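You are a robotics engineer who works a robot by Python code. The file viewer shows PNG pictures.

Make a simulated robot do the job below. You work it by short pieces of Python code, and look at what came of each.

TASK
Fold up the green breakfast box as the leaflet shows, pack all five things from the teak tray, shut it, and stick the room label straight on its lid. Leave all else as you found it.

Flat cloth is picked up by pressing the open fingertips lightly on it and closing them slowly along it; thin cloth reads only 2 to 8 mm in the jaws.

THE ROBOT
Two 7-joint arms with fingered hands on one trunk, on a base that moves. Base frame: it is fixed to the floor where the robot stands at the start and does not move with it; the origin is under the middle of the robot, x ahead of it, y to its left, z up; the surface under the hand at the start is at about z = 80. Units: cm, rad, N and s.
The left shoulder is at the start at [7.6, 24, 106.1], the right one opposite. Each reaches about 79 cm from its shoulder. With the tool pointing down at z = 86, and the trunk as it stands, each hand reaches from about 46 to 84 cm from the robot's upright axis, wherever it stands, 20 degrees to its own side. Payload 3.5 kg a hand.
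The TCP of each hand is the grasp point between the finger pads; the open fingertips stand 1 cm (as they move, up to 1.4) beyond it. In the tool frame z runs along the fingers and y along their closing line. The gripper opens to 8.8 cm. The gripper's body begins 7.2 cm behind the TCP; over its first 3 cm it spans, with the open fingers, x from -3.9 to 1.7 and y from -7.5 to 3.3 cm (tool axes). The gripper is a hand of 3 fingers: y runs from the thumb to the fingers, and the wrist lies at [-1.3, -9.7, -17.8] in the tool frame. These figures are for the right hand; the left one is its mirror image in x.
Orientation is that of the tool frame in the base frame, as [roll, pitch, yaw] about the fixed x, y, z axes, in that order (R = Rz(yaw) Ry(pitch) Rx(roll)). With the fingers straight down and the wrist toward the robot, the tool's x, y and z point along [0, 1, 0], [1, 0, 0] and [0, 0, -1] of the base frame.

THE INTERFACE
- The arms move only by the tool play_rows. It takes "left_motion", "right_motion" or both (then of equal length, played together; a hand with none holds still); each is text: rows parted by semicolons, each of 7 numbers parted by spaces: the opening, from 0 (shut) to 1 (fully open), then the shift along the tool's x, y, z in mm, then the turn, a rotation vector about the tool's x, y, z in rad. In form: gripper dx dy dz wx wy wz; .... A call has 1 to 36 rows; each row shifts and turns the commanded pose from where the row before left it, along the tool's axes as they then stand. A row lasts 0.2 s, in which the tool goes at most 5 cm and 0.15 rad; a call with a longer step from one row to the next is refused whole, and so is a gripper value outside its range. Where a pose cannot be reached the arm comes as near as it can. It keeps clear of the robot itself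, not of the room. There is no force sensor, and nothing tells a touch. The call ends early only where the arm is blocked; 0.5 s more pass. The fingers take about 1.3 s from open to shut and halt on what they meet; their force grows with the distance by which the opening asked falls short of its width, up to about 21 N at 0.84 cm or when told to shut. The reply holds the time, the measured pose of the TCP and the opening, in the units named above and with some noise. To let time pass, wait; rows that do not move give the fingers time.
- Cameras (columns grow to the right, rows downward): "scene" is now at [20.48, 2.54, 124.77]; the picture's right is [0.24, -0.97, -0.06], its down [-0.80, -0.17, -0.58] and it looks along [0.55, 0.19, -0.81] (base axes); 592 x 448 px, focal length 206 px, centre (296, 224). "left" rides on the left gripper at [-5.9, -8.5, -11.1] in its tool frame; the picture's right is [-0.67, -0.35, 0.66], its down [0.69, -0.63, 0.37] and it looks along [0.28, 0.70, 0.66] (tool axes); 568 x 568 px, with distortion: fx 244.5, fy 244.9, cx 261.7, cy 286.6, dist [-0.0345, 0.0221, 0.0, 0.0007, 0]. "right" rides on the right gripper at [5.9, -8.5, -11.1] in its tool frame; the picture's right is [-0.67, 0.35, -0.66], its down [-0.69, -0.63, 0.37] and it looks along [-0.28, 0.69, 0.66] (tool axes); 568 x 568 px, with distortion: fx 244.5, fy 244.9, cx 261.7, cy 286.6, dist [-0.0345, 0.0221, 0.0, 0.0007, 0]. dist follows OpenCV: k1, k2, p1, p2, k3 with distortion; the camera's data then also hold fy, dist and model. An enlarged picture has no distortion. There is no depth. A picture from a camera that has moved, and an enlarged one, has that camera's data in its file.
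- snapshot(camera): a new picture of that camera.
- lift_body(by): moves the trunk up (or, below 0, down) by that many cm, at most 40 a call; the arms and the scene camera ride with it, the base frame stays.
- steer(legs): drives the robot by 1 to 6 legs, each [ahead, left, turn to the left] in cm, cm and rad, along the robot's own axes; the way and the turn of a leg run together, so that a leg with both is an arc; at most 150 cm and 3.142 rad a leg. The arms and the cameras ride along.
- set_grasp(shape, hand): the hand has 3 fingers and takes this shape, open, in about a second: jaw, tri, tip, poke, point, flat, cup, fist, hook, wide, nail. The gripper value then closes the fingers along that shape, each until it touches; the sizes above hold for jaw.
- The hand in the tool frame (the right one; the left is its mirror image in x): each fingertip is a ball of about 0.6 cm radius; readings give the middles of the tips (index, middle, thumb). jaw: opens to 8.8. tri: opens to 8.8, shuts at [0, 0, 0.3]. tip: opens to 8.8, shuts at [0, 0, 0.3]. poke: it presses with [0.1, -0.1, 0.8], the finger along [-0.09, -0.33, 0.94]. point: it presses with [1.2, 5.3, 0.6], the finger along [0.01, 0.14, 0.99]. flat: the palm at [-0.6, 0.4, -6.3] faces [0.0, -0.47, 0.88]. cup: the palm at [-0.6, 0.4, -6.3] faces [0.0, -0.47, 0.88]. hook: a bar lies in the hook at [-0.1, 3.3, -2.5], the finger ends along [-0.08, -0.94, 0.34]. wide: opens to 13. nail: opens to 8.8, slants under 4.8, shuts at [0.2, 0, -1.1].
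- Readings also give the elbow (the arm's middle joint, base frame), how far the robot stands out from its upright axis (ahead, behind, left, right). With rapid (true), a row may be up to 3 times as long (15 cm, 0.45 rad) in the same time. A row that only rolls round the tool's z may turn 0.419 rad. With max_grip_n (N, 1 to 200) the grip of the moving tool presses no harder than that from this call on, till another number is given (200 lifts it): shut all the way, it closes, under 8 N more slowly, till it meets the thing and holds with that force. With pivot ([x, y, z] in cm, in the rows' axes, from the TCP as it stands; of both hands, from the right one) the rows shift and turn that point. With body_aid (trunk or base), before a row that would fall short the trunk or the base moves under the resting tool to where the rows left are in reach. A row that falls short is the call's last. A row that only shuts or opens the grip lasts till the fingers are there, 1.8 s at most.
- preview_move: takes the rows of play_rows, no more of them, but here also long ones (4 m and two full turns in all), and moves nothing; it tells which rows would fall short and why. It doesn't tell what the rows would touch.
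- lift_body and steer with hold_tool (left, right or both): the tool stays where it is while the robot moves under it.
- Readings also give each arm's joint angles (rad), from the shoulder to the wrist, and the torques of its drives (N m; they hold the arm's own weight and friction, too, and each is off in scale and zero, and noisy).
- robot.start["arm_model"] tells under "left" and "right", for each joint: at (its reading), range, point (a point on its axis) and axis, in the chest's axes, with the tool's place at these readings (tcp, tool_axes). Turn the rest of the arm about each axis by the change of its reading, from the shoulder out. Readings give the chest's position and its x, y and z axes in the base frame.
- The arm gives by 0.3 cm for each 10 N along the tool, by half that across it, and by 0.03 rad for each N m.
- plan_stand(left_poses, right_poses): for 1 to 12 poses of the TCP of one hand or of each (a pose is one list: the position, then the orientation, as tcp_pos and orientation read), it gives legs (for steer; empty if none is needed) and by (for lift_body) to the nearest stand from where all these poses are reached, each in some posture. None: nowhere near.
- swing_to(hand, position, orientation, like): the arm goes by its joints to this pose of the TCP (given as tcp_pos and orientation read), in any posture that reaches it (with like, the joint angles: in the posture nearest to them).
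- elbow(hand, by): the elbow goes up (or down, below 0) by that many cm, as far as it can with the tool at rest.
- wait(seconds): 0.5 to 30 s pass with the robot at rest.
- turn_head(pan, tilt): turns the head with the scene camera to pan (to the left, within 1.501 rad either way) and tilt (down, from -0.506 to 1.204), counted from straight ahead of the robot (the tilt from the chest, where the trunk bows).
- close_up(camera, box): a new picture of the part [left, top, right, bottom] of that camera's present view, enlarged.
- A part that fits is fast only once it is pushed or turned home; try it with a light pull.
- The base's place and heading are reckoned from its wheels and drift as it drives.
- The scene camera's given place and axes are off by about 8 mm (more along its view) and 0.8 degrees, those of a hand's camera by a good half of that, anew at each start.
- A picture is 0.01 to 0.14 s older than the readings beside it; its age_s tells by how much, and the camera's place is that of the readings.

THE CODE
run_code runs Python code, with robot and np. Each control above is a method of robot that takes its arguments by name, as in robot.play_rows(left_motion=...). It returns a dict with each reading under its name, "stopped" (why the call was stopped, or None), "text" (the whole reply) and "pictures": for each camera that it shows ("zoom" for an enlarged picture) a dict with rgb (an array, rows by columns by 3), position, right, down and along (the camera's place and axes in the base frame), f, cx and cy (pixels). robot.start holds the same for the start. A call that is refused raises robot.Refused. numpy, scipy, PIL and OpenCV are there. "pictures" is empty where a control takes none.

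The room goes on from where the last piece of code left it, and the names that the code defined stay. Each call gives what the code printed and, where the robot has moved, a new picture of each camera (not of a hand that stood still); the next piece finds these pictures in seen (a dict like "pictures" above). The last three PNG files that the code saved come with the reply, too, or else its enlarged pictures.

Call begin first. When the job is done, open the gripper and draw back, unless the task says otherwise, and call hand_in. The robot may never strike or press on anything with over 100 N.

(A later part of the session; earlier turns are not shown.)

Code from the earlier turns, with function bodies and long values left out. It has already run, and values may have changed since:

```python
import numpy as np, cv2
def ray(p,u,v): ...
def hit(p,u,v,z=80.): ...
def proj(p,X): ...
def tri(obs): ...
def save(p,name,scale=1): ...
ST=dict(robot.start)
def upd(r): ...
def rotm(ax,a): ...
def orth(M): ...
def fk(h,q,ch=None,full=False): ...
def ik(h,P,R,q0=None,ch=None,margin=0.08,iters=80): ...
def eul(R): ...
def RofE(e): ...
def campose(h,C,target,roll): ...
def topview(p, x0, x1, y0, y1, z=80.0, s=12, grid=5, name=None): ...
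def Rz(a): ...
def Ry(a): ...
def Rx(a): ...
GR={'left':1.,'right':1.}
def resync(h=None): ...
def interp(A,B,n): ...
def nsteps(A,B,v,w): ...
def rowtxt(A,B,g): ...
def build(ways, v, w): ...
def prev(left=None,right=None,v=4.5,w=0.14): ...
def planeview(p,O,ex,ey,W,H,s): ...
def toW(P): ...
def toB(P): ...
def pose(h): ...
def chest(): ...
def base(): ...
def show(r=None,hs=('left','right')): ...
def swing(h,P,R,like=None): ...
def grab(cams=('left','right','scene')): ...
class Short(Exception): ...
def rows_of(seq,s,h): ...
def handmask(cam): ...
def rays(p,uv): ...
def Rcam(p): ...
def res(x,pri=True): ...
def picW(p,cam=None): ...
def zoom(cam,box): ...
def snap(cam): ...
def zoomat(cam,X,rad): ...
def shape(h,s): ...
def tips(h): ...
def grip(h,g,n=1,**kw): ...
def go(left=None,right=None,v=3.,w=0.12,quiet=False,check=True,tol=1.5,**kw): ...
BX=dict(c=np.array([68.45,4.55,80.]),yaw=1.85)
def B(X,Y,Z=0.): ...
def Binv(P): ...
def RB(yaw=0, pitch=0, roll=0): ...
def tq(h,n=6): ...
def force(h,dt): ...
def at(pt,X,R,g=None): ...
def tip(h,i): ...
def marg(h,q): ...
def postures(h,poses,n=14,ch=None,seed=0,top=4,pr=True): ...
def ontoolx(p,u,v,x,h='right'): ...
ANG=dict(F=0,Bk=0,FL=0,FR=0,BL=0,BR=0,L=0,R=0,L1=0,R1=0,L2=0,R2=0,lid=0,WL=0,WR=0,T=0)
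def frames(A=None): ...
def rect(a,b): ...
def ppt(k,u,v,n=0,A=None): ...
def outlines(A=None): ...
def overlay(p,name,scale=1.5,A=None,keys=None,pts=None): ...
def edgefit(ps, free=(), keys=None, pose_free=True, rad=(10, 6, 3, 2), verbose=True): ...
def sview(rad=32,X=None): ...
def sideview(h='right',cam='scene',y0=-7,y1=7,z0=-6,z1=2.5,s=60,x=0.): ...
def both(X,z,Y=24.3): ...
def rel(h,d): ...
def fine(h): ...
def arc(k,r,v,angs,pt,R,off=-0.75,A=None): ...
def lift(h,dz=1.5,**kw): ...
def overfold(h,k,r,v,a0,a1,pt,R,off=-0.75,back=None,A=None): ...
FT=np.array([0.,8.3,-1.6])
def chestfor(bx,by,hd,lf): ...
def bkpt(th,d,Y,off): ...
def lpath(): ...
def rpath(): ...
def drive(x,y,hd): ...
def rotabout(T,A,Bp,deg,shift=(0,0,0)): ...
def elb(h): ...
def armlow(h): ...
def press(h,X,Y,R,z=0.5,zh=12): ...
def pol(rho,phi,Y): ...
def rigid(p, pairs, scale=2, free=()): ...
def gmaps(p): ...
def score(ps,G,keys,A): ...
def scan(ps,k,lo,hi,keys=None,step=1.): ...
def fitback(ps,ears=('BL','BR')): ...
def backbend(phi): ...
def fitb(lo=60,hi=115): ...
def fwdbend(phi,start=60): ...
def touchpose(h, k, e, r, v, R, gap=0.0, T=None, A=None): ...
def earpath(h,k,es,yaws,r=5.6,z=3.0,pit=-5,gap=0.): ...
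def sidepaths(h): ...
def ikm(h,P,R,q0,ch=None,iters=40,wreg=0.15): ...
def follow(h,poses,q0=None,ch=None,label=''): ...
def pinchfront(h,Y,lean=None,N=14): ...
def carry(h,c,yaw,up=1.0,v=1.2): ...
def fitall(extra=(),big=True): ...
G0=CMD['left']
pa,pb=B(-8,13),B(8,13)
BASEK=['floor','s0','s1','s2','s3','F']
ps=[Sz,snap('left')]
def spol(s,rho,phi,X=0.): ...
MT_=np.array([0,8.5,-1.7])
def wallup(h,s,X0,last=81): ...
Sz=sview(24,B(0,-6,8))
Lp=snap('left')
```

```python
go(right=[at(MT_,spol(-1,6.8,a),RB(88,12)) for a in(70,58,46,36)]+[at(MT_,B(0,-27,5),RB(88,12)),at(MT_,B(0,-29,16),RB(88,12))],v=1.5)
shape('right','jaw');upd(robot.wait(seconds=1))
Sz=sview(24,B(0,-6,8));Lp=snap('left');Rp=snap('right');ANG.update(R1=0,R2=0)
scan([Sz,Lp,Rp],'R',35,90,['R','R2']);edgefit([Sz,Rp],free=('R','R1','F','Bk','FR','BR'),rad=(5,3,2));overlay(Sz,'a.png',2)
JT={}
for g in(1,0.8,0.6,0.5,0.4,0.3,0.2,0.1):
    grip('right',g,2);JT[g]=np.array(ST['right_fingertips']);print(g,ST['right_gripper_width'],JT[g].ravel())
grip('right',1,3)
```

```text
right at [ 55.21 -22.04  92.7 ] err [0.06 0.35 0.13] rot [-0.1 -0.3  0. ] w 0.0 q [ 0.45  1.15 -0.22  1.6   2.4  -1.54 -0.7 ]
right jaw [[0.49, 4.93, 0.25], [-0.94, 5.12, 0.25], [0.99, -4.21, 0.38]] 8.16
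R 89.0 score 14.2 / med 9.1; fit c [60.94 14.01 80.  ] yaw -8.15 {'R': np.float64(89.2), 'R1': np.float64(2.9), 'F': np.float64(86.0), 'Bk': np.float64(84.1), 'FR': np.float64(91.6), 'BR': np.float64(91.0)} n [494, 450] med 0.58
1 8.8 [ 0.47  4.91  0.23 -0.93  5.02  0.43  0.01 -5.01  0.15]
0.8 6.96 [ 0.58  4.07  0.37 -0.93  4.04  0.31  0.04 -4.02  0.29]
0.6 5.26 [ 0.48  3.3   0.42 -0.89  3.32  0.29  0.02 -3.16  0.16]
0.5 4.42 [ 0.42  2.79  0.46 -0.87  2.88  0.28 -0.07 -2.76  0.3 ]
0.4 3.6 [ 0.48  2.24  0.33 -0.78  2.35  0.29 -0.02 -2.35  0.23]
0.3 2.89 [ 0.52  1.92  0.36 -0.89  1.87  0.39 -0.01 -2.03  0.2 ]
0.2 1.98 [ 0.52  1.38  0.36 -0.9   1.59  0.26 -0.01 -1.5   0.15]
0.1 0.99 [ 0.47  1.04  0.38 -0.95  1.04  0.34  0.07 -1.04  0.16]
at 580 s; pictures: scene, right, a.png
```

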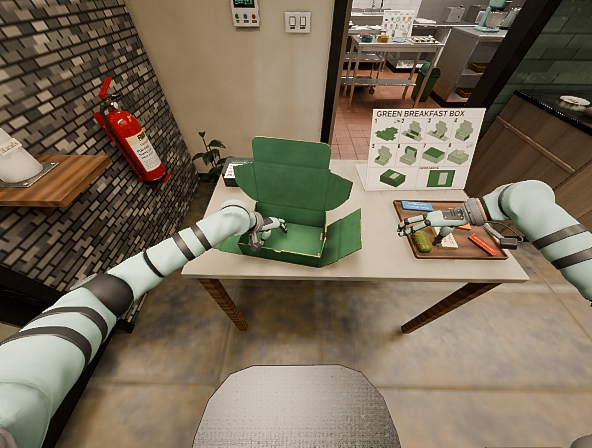

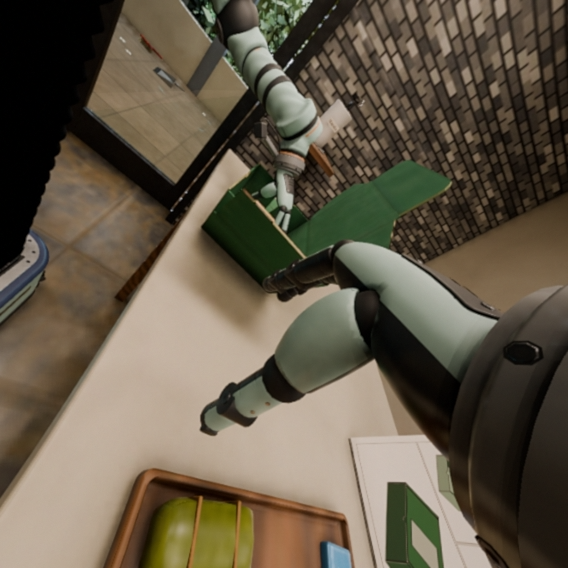

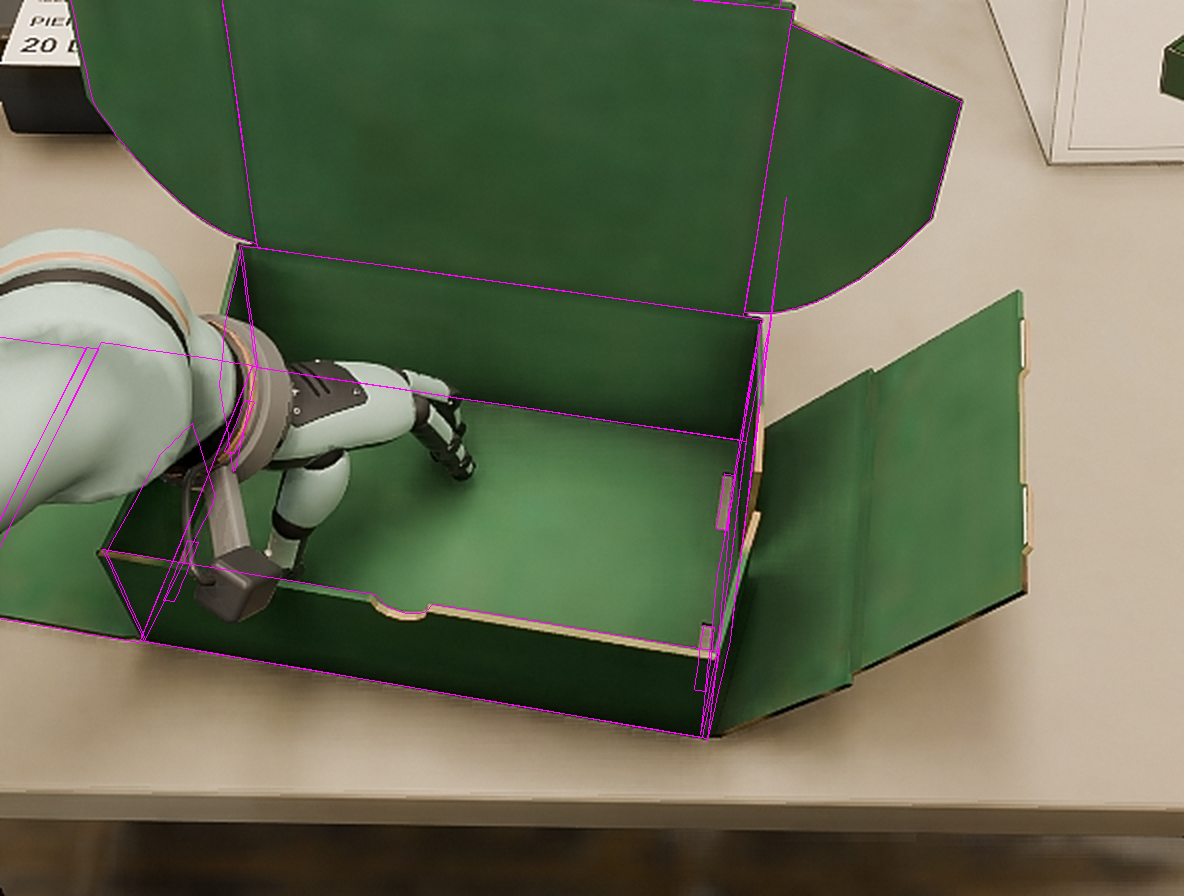

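```python
ANG.update(R=55,R1=0,R2=0,FR=86,BR=89);edgefit([Sz,Rp],free=('R','R1'),pose_free=False,rad=(12,8,5,3,2))
def FJ(h,g): return np.array([-0.2 if h=='right' else 0.2,0.55+4.4*g,0.33])
def roll(h,th,a,p,g=None,r=5.2,gap=0.,X=0.,ty=13.0):
    s=1 if h=='left' else -1;k='L' if s>0 else 'R'
    C=ppt(k+'2',r,0,-0.75-gap,{k:th,k+'1':a/2,k+'2':a/2})+Rz(BX['yaw'])@np.array([X,0,0])
    if g is None:
        sep=(ty-abs(Binv(C)[1]))/np.cos(np.radians(p));g=float(np.clip((sep-1.15)/8.8,0,1))
    return at(FJ(h,g),C,RB(-90*s,p),g)
go(right=[roll('right',ANG['R'],0,25,1,gap=6),roll('right',ANG['R'],0,25,1,gap=1.2)]);fine('right');print(armlow('right'),Binv(tips('right')))
go(right=[roll('right',*x) for x in((62,2,25,1),(72,5,25,1),(82,10,22,1),(90,20,20,1),(90,35,18,1),(90,50,18,1),(90,70,18,0.9),(90,88,18,0.8))],v=1.2)
ANG.update(R=90,R1=44,R2=44);Sz=sview(20,B(0,-6,6));Lp=snap('left');overlay(Sz,'a.png',2);overlay(Lp,'b.png',1.5);print(Binv(tips('right')))
```

```text
fit c [60.94 14.02 80.  ] yaw -8.15 {'R': np.float64(52.0), 'R1': np.float64(2.9)} n [455, 461] med 0.50
right at [ 56.97 -12.26  88.05] err [0.02 0.18 0.13] rot [-0.2 -0.2  0. ] w 8.56 q [ 0.48  0.86 -0.27  1.52  2.32 -1.43 -0.83]
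[[ 27.86 -35.72  99.03]
 [ 37.38 -34.9   98.16]
 [ 55.7  -28.68 100.06]
 [ 56.4  -23.87  97.48]] [[ -0.77 -22.27   9.56]
 [  0.63 -22.05   9.67]
 [ -0.25 -31.27   5.61]]
right at [59.29  3.61 88.68] err [0.04 0.04 0.26] rot [ 0.3 -0.3  0. ] w 2.39 q [ 0.76  0.64 -0.56  1.54  1.9  -1.23 -0.51]
[[ -0.6   -7.87   9.  ]
 [  0.74  -7.22   9.43]
 [ -0.3  -12.63   7.45]]
at 590 s; pictures: scene, right, a.png, b.png
```

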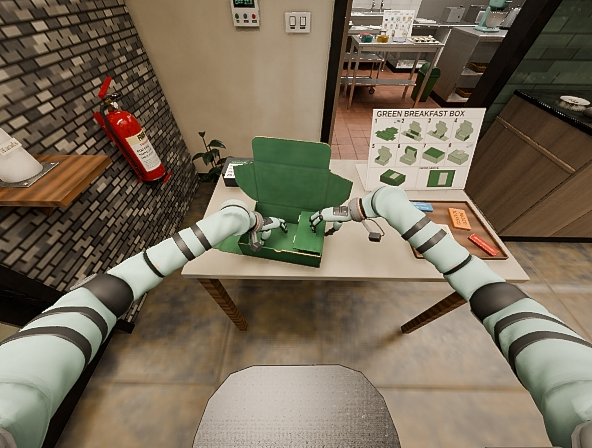

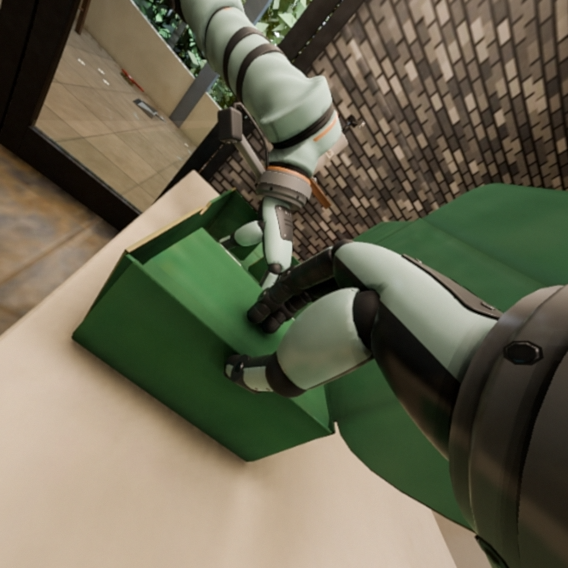

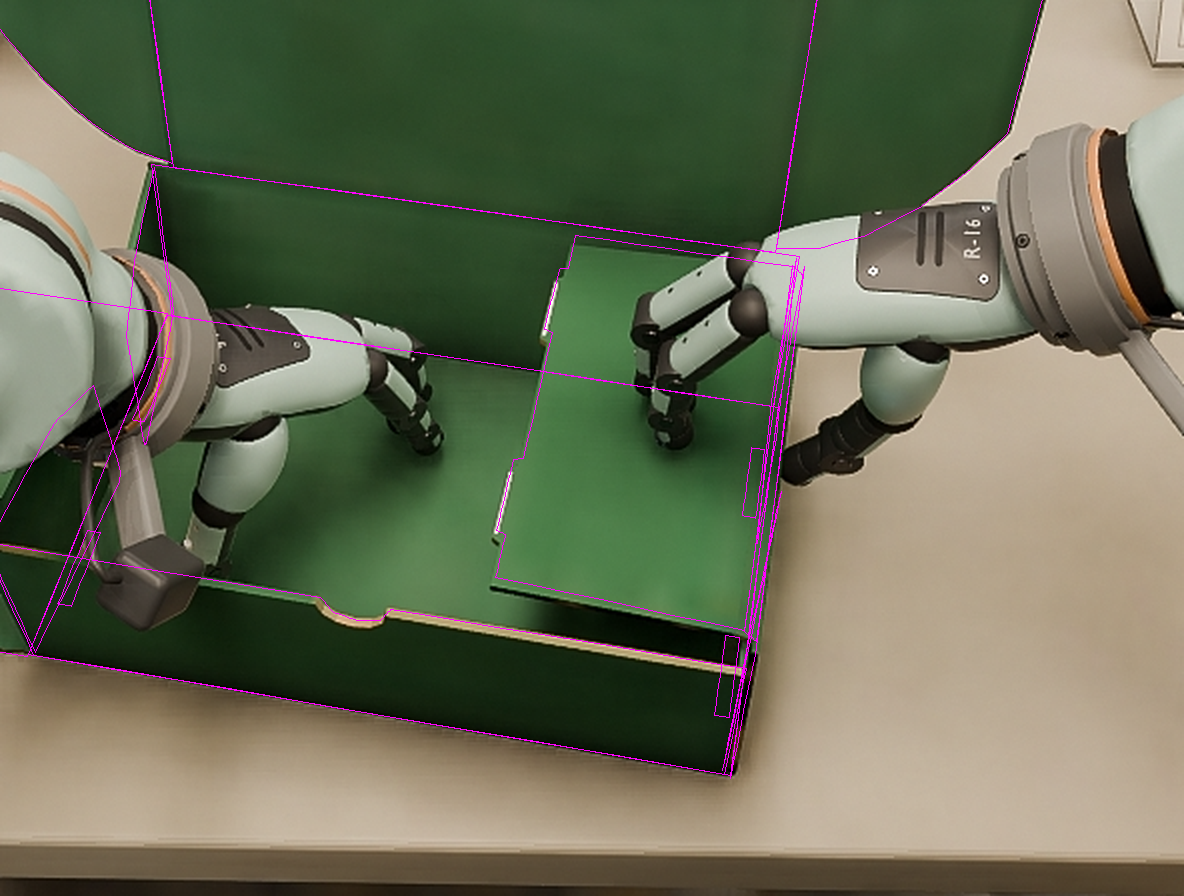

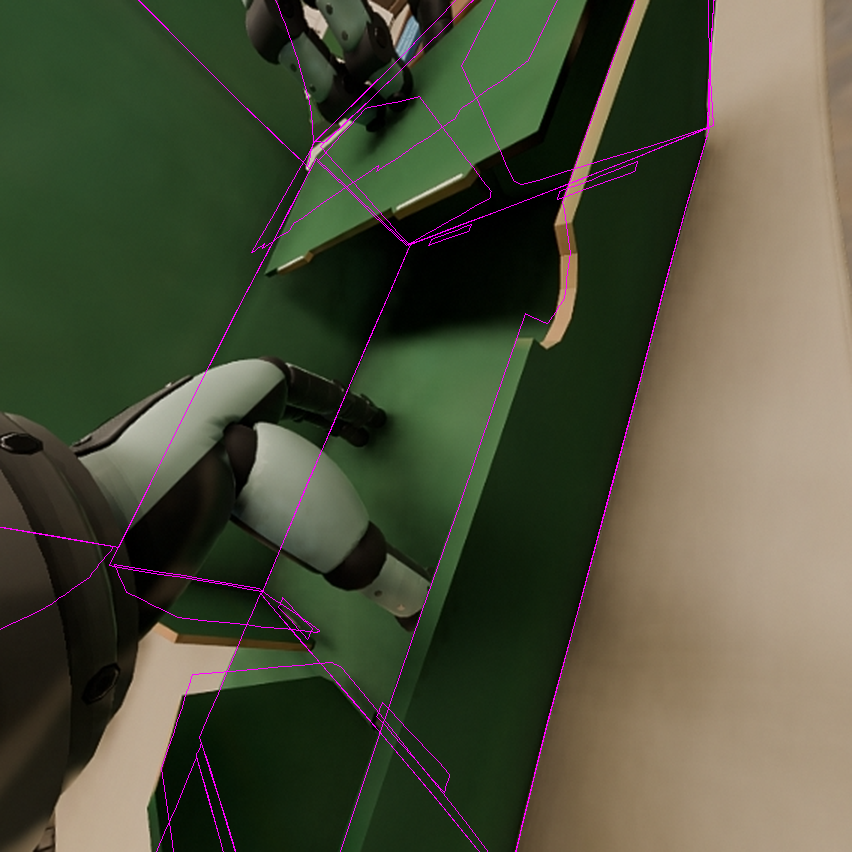

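```python
print(ST['right_fingertips'],GR,ST['right_gripper_width'])
upd(robot.wait(seconds=1));print(ST['right_fingertips'],ST['right_gripper_width'],Binv(tips('right')))
Sz=sview(20,B(0,-6,6));Lp=snap('left');Rp=snap('right')
ANG.update(R1=47,R2=47)
edgefit([Sz,Lp,Rp],free=('R','R1','F','Bk'),rad=(14,8,5,3,2));overlay(Rp,'a.png',1.5);overlay(Lp,'b.png',1.5)
```

```text
[[0.44, 2.64, 0.54], [-0.9, 3.39, 0.34], [0.14, -2.37, 0.51]] {'left': 1.0, 'right': 0.8} 2.39
[[0.5, 1.62, 0.22], [-0.83, 1.68, 0.27], [0.03, -2.21, 0.31]] 2.51 [[ -0.66  -8.89   8.94]
 [  0.67  -8.82   8.92]
 [ -0.18 -12.5    7.65]]
fit c [61.01 14.04 80.  ] yaw -8.13 {'R': np.float64(89.2), 'R1': np.float64(51.0), 'F': np.float64(86.2), 'Bk': np.float64(84.1)} n [312, 261, 327] med 0.70
at 594 s; pictures: scene, a.png, b.png
```

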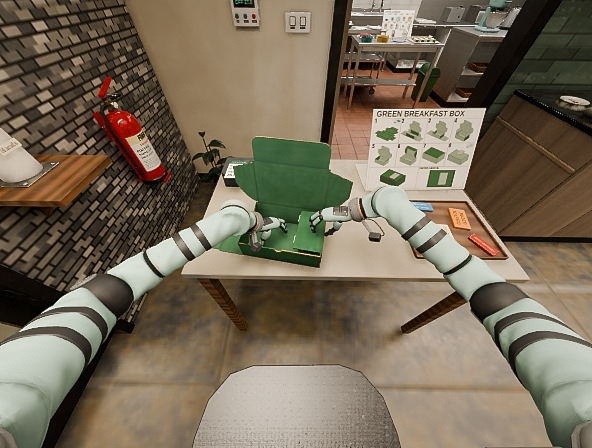

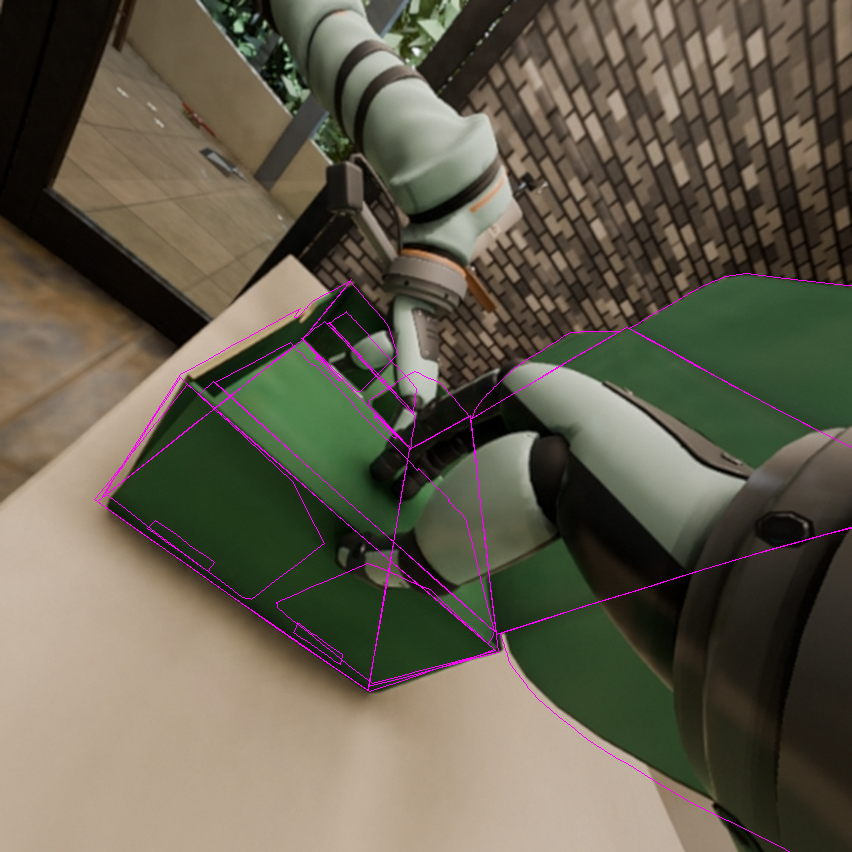

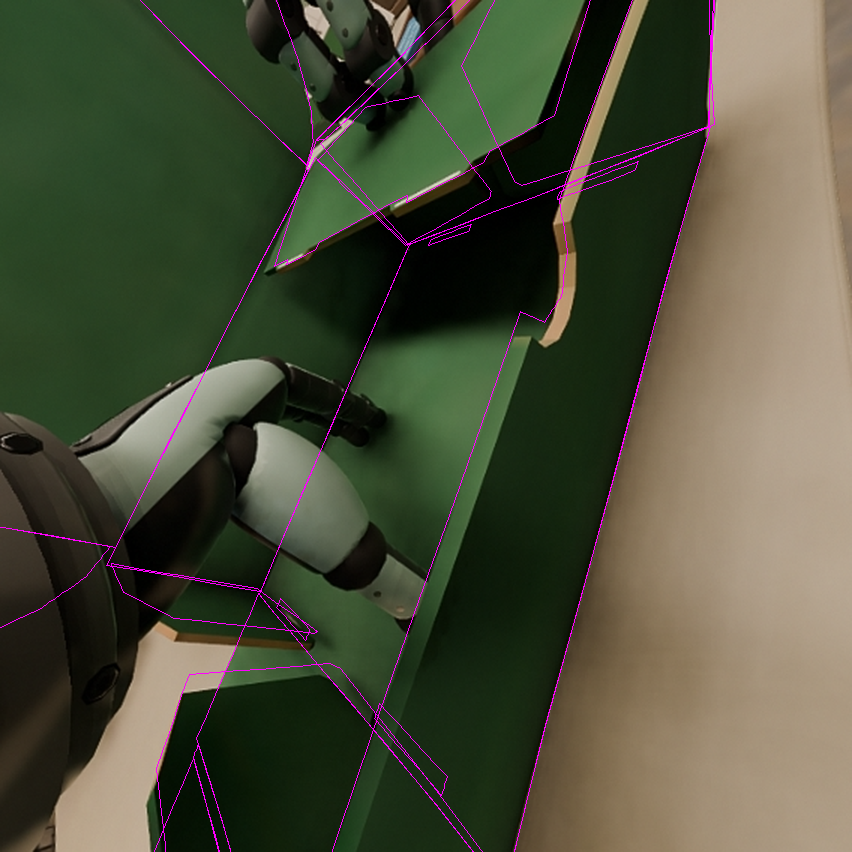

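```python
def jawat(h,y,z,p,g=1.,X=0.):
    s=1 if h=='left' else -1
    return at(FJ(h,1),B(X,s*y,z),RB(-90*s,p),g)
GR['right']=1.
go(right=[jawat('right',6.9,9.3,15)]+[jawat('right',6.9,9.3,15)]*4,v=0.5);print(ST['right_fingertips'],Binv(tips('right')))
go(right=[jawat('right',6.7,7.5,10),jawat('right',6.8,6.0,6)],v=0.8);print(ST['right_fingertips'],Binv(tips('right')))
ANG.update(R=90,R1=60,R2=60);Sz=sview(20,B(0,-6,6));Lp=snap('left');Rp=snap('right');overlay(Sz,'a.png',2);overlay(Lp,'b.png',1.5)
```

```text
right at [59.22  2.46 88.53] err [0.07 0.04 0.19] rot [ 0.4 -0.1 -0. ] w 8.53 q [ 0.78  0.67 -0.58  1.56  1.89 -1.26 -0.47]
[[0.48, 4.98, 0.17], [-0.86, 5.04, 0.28], [-0.05, -4.94, 0.15]] [[ -0.62  -6.87   9.69]
 [  0.73  -6.79   9.6 ]
 [ -0.08 -16.44   7.07]]
right at [59.19  2.56 85.84] err [0.04 0.13 0.03] rot [ 0.4 -0.2 -0. ] w 8.53 q [ 0.84  0.66 -0.68  1.52  1.79 -1.3  -0.37]
[[0.48, 4.98, 0.17], [-0.98, 5.03, 0.44], [-0.05, -4.94, 0.15]] [[ -0.66  -6.66   6.22]
 [  0.8   -6.58   5.96]
 [ -0.13 -16.52   5.14]]
at 601 s; pictures: scene, right, a.png, b.png
```

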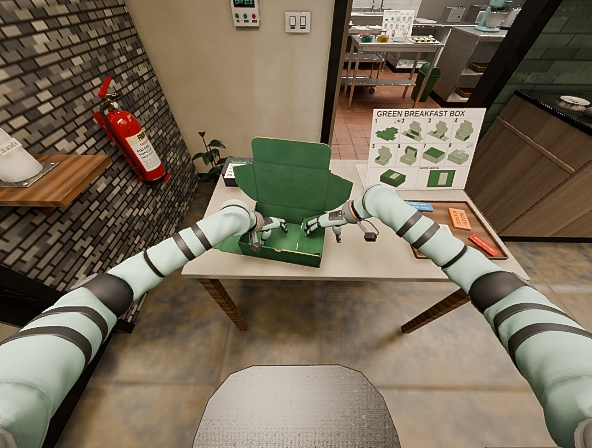

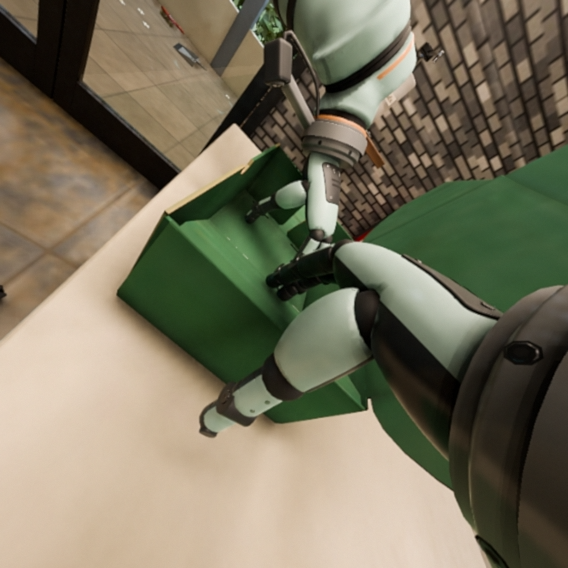

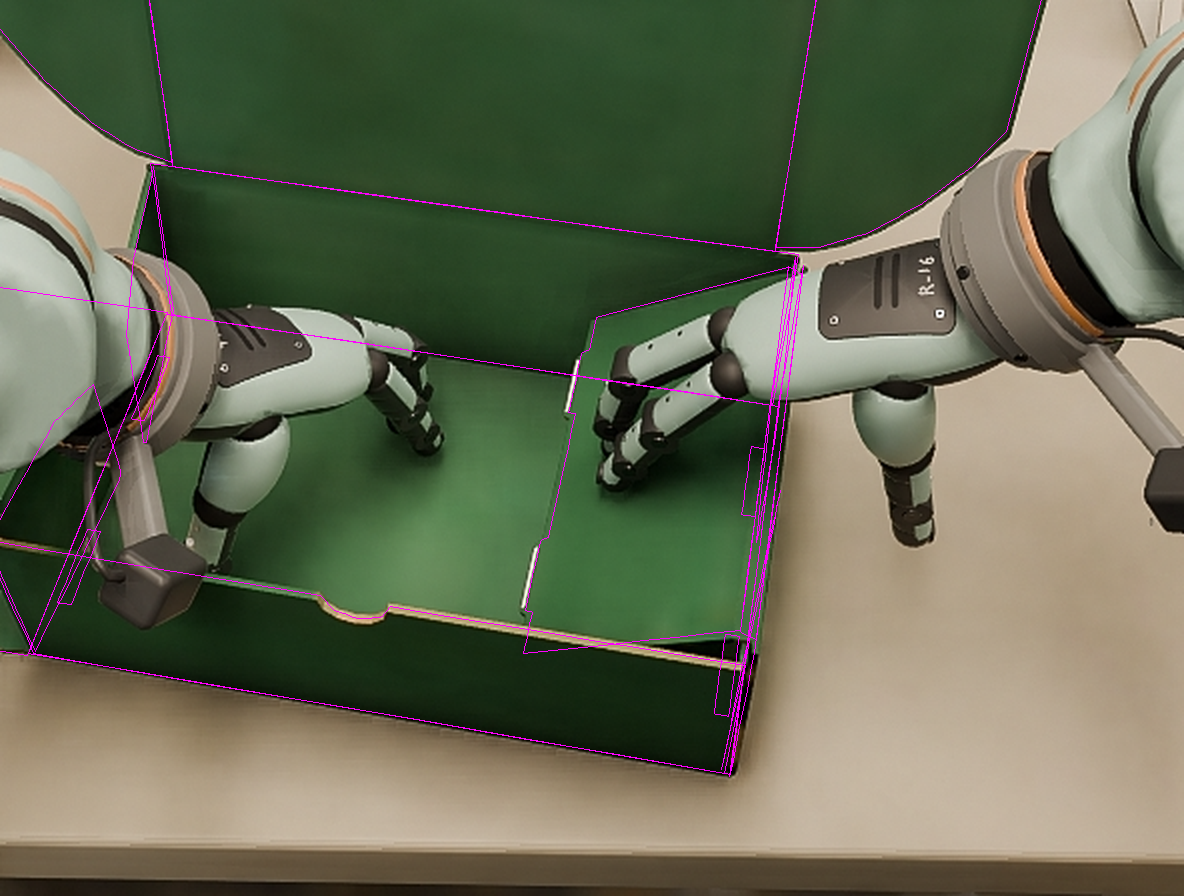

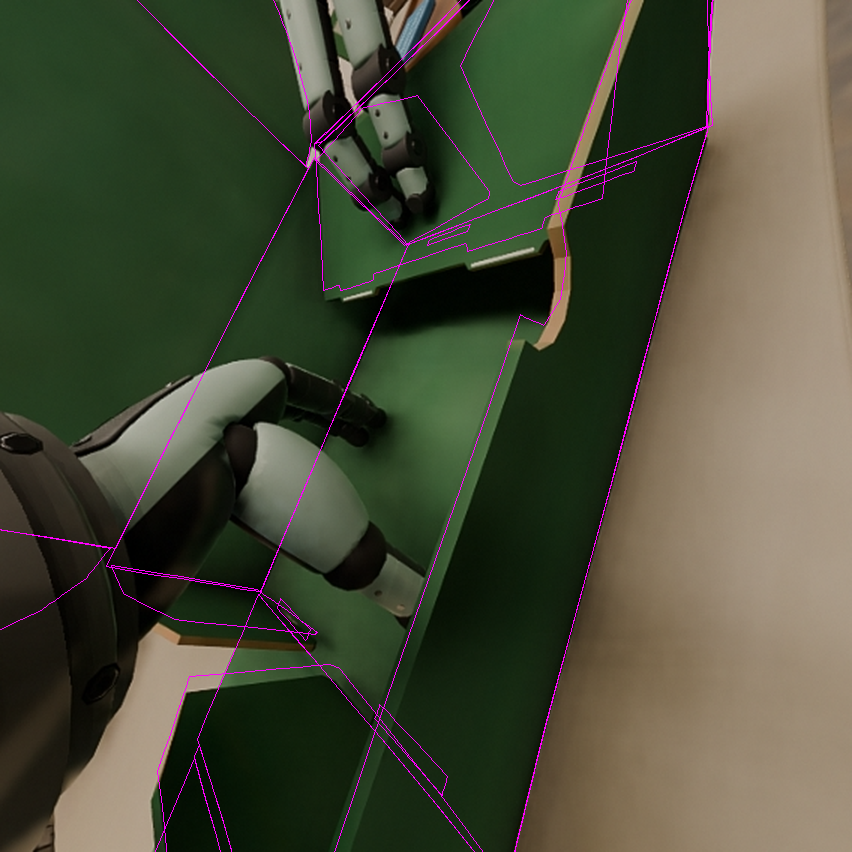

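```python
go(right=[jawat('right',7.0,4.6,3),jawat('right',7.15,3.4,0)],v=0.7);print(Binv(tips('right')),Binv(pose('right')[0]))
ANG.update(R=90,R1=70,R2=70);Sz=sview(20,B(0,-6,6));overlay(Sz,'b.png',1.5)
grip('right',0,3,max_grip_n=7);upd(robot.wait(seconds=1));print(ST['right_gripper_width'],Binv(tips('right')))
ANG.update(R=90,R1=90,R2=90);Sz=sview(20,B(0,-6,6));Lp=zoomat('left',B(0,-12,3),10);overlay(Sz,'a.png',2);save(Lp,'c.png',1.5)
```

```text
right at [59.07  2.3  83.78] err [-0.03  0.21  0.05] rot [0.3 0.1 0.1] w 8.67 q [ 0.87  0.64 -0.74  1.48  1.74 -1.34 -0.31]
[[ -0.75  -6.92   3.63]
 [  0.65  -6.83   3.41]
 [ -0.2  -16.84   3.61]] [ -0.26 -11.9    3.78]
5.11 [[ -0.69  -7.62   3.42]
 [  0.67  -7.71   3.39]
 [ -0.28 -13.     3.71]]
at 613 s; pictures: scene, right, b.png, a.png, c.png
```

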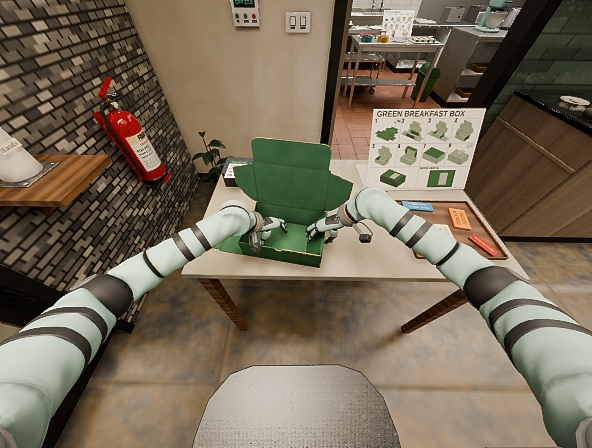

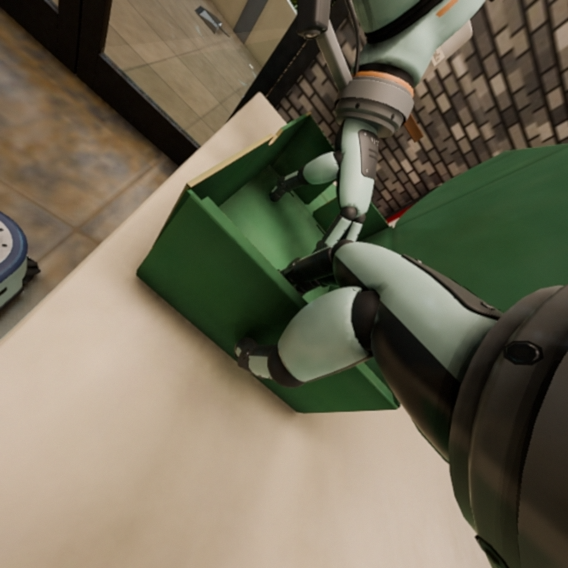

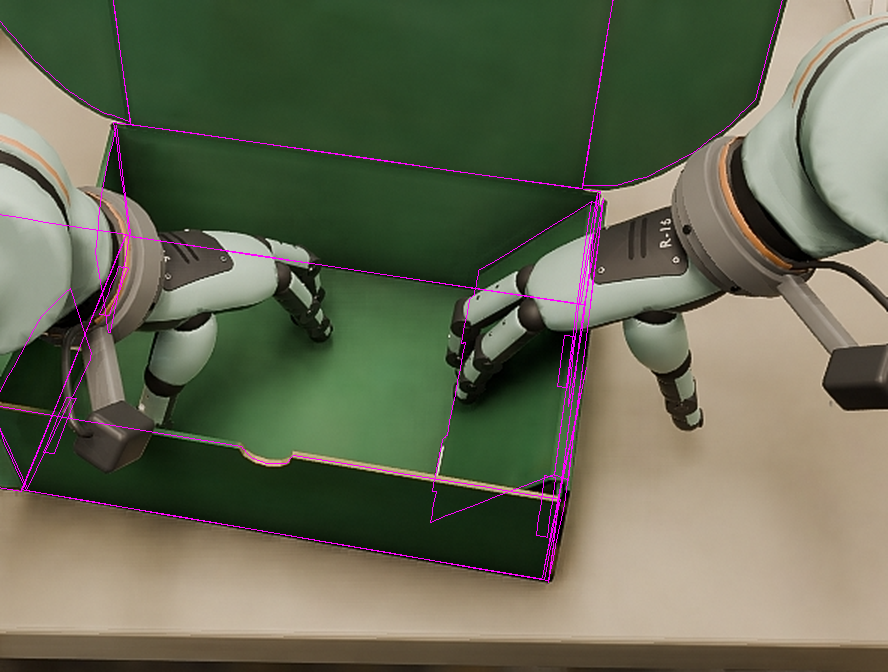

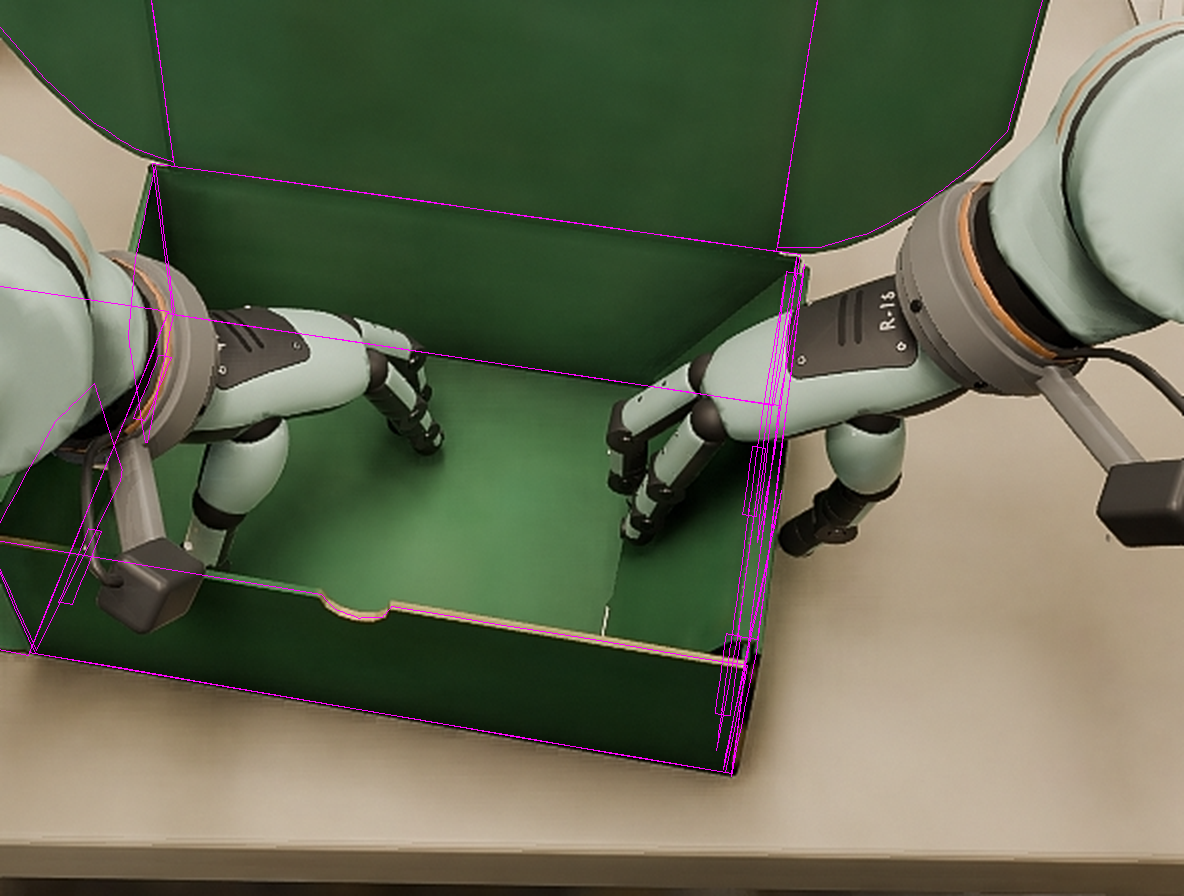

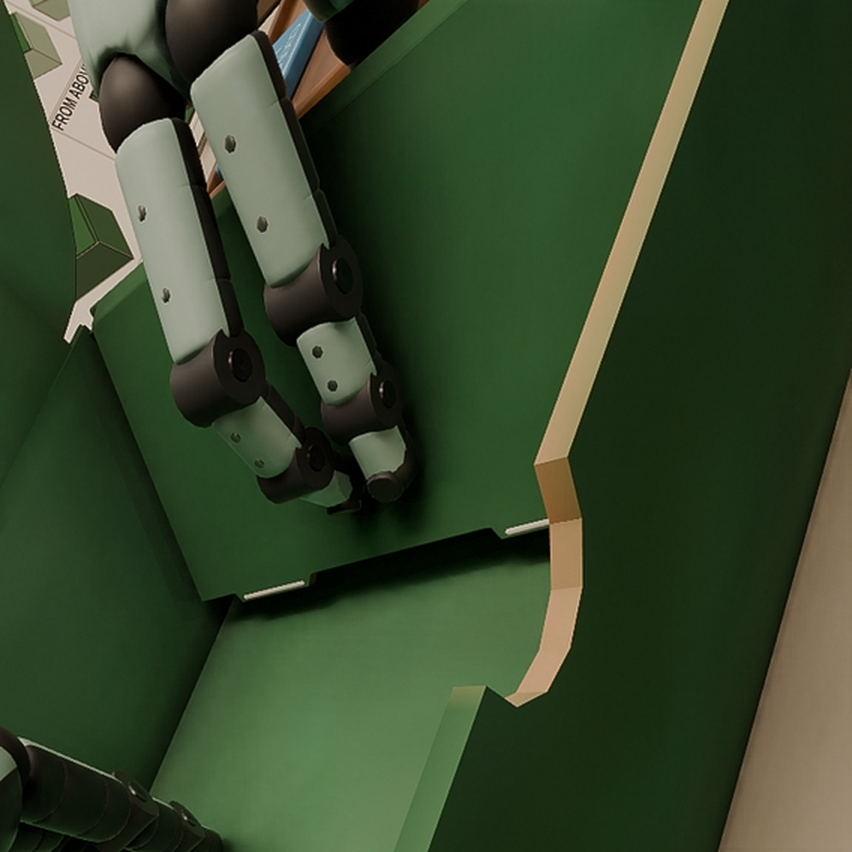

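```python
grip('right',0,6,max_grip_n=15);print(ST['right_gripper_width'],Binv(tips('right')))
upd(robot.wait(seconds=2));print(ST['right_gripper_width'],Binv(tips('right')))
Sz=sview(20,B(0,-6,6));Lp=zoomat('left',B(0,-12,3),10);overlay(Sz,'a.png',2);save(Lp,'c.png',1.5)
```

```text
5.11 [[ -0.69  -7.63   3.42]
 [  0.67  -7.75   3.46]
 [ -0.28 -13.01   3.71]]
5.11 [[ -0.7   -7.78   3.47]
 [  0.67  -7.75   3.46]
 [ -0.28 -13.01   3.71]]
at 619 s; pictures: scene, a.png, c.png
```

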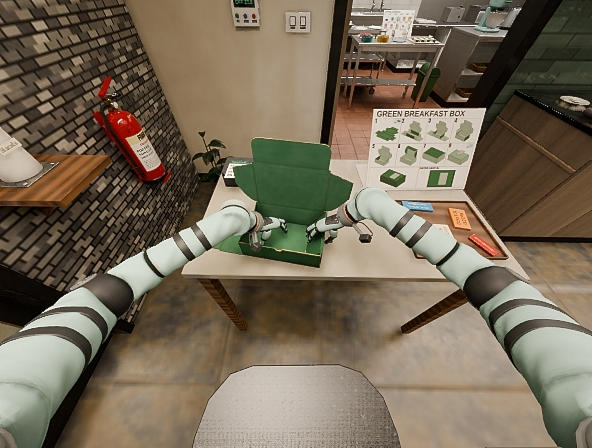

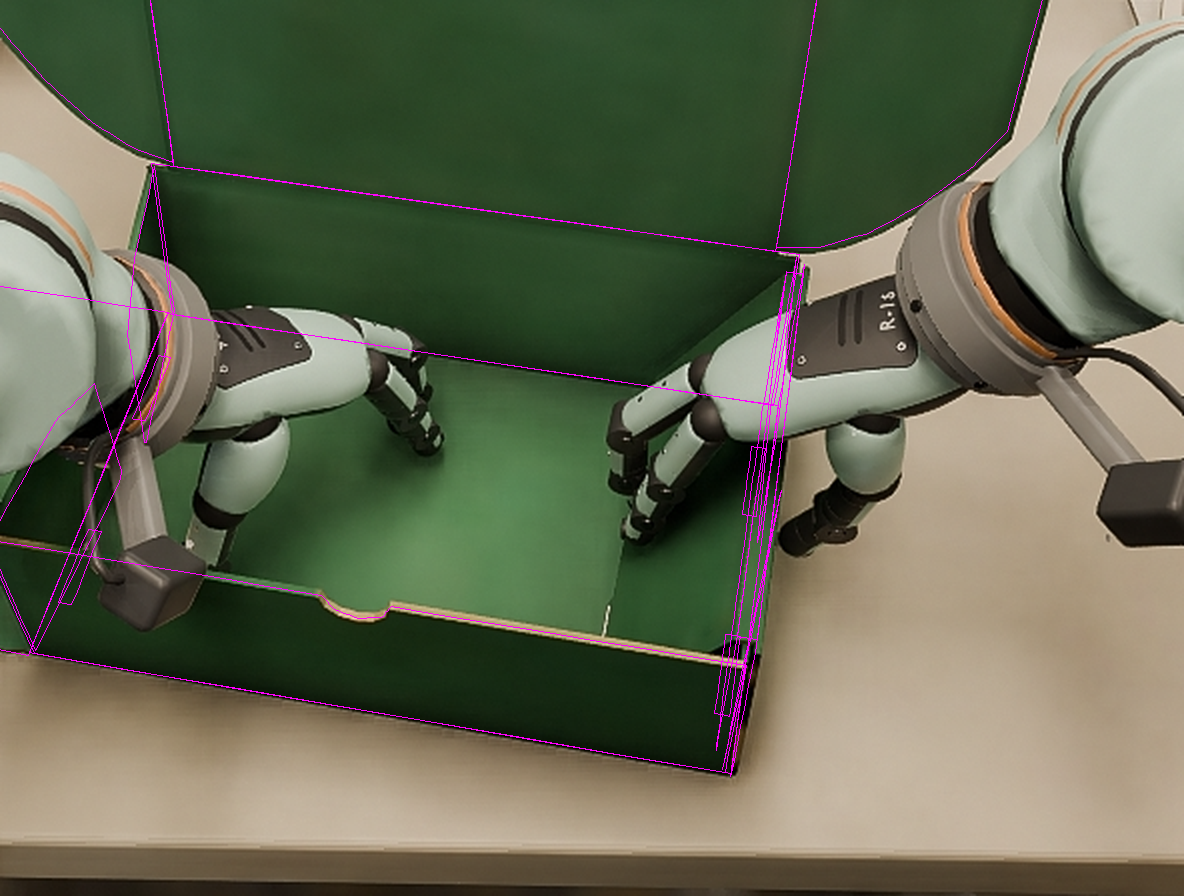

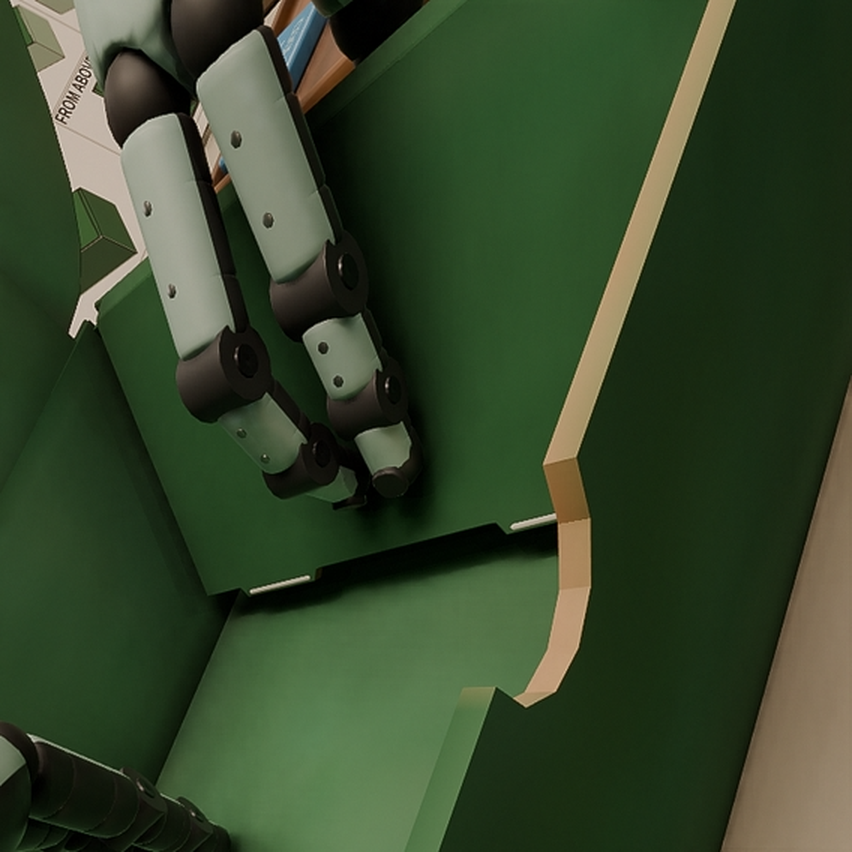

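```python
grip('right',0,4,max_grip_n=200);print('full',ST['right_gripper_width'],Binv(tips('right'))[:,1])
for g in(0.62,0.0):
    grip('right',g,3);print(g,ST['right_gripper_width'],Binv(tips('right'))[:,1])
Sz=sview(20,B(0,-6,6));overlay(Sz,'a.png',1.5)
```

```text
full 5.11 [ -7.78  -7.75 -13.01]
0.62 5.51 [ -8.85  -8.83 -15.36]
0.0 2.29 [ -9.5   -9.32 -12.52]
at 628 s; pictures: scene, right, a.png
```

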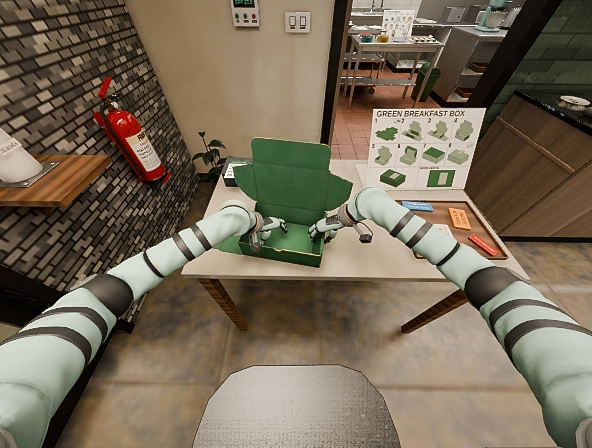

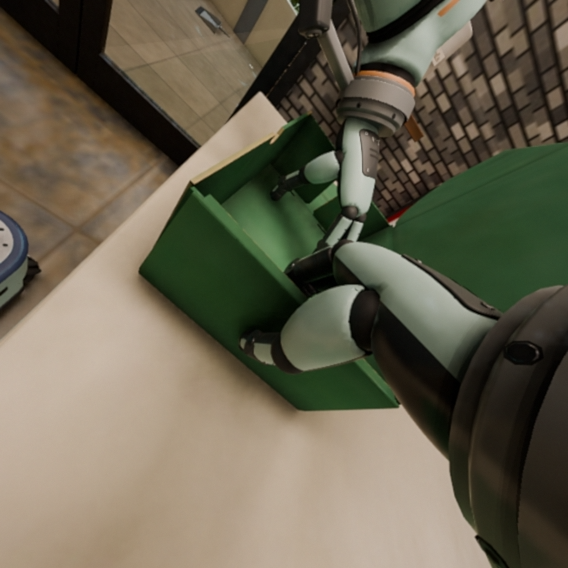

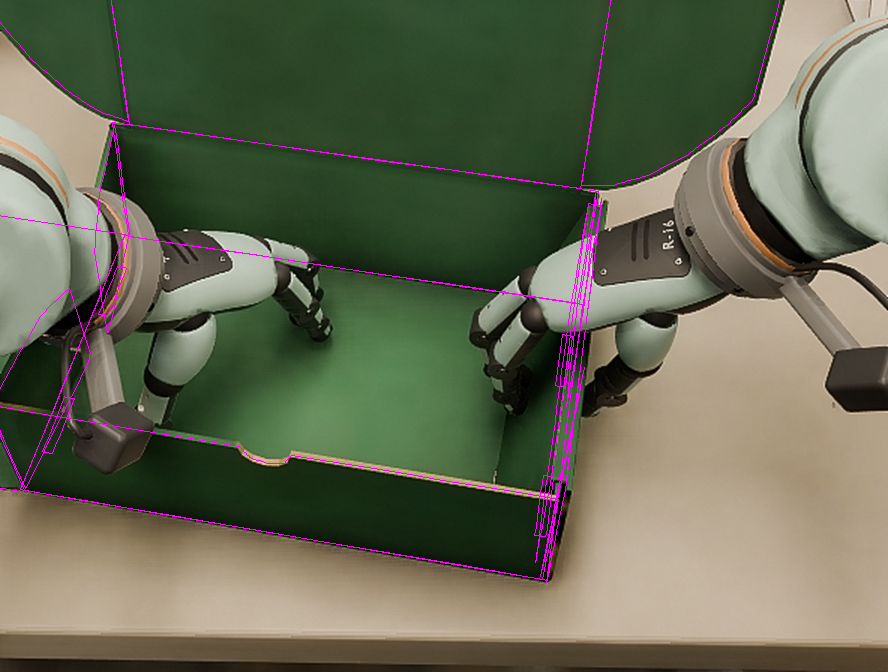

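```python
def ratchet(h,n=1):
    for i in range(n):
        g=(ST[h+'_gripper_width']+0.4)/8.8
        grip(h,g,3);a=(ST[h+'_gripper_width'],Binv(tips(h))[:,1])
        grip(h,0,4);print('open %.2f'%g,a,'shut',ST[h+'_gripper_width'],Binv(tips(h))[:,1])
ratchet('right')
Sz=sview(20,B(0,-6,6));Lp=zoomat('left',B(0,-12,3),10);overlay(Sz,'a.png',1.5);save(Lp,'c.png',1.5)
```

```text
open 0.31 (2.69, array([ -8.95,  -8.98, -12.68])) shut 2.43 [ -9.49  -9.36 -12.5 ]
at 634 s; pictures: scene, a.png, c.png
```

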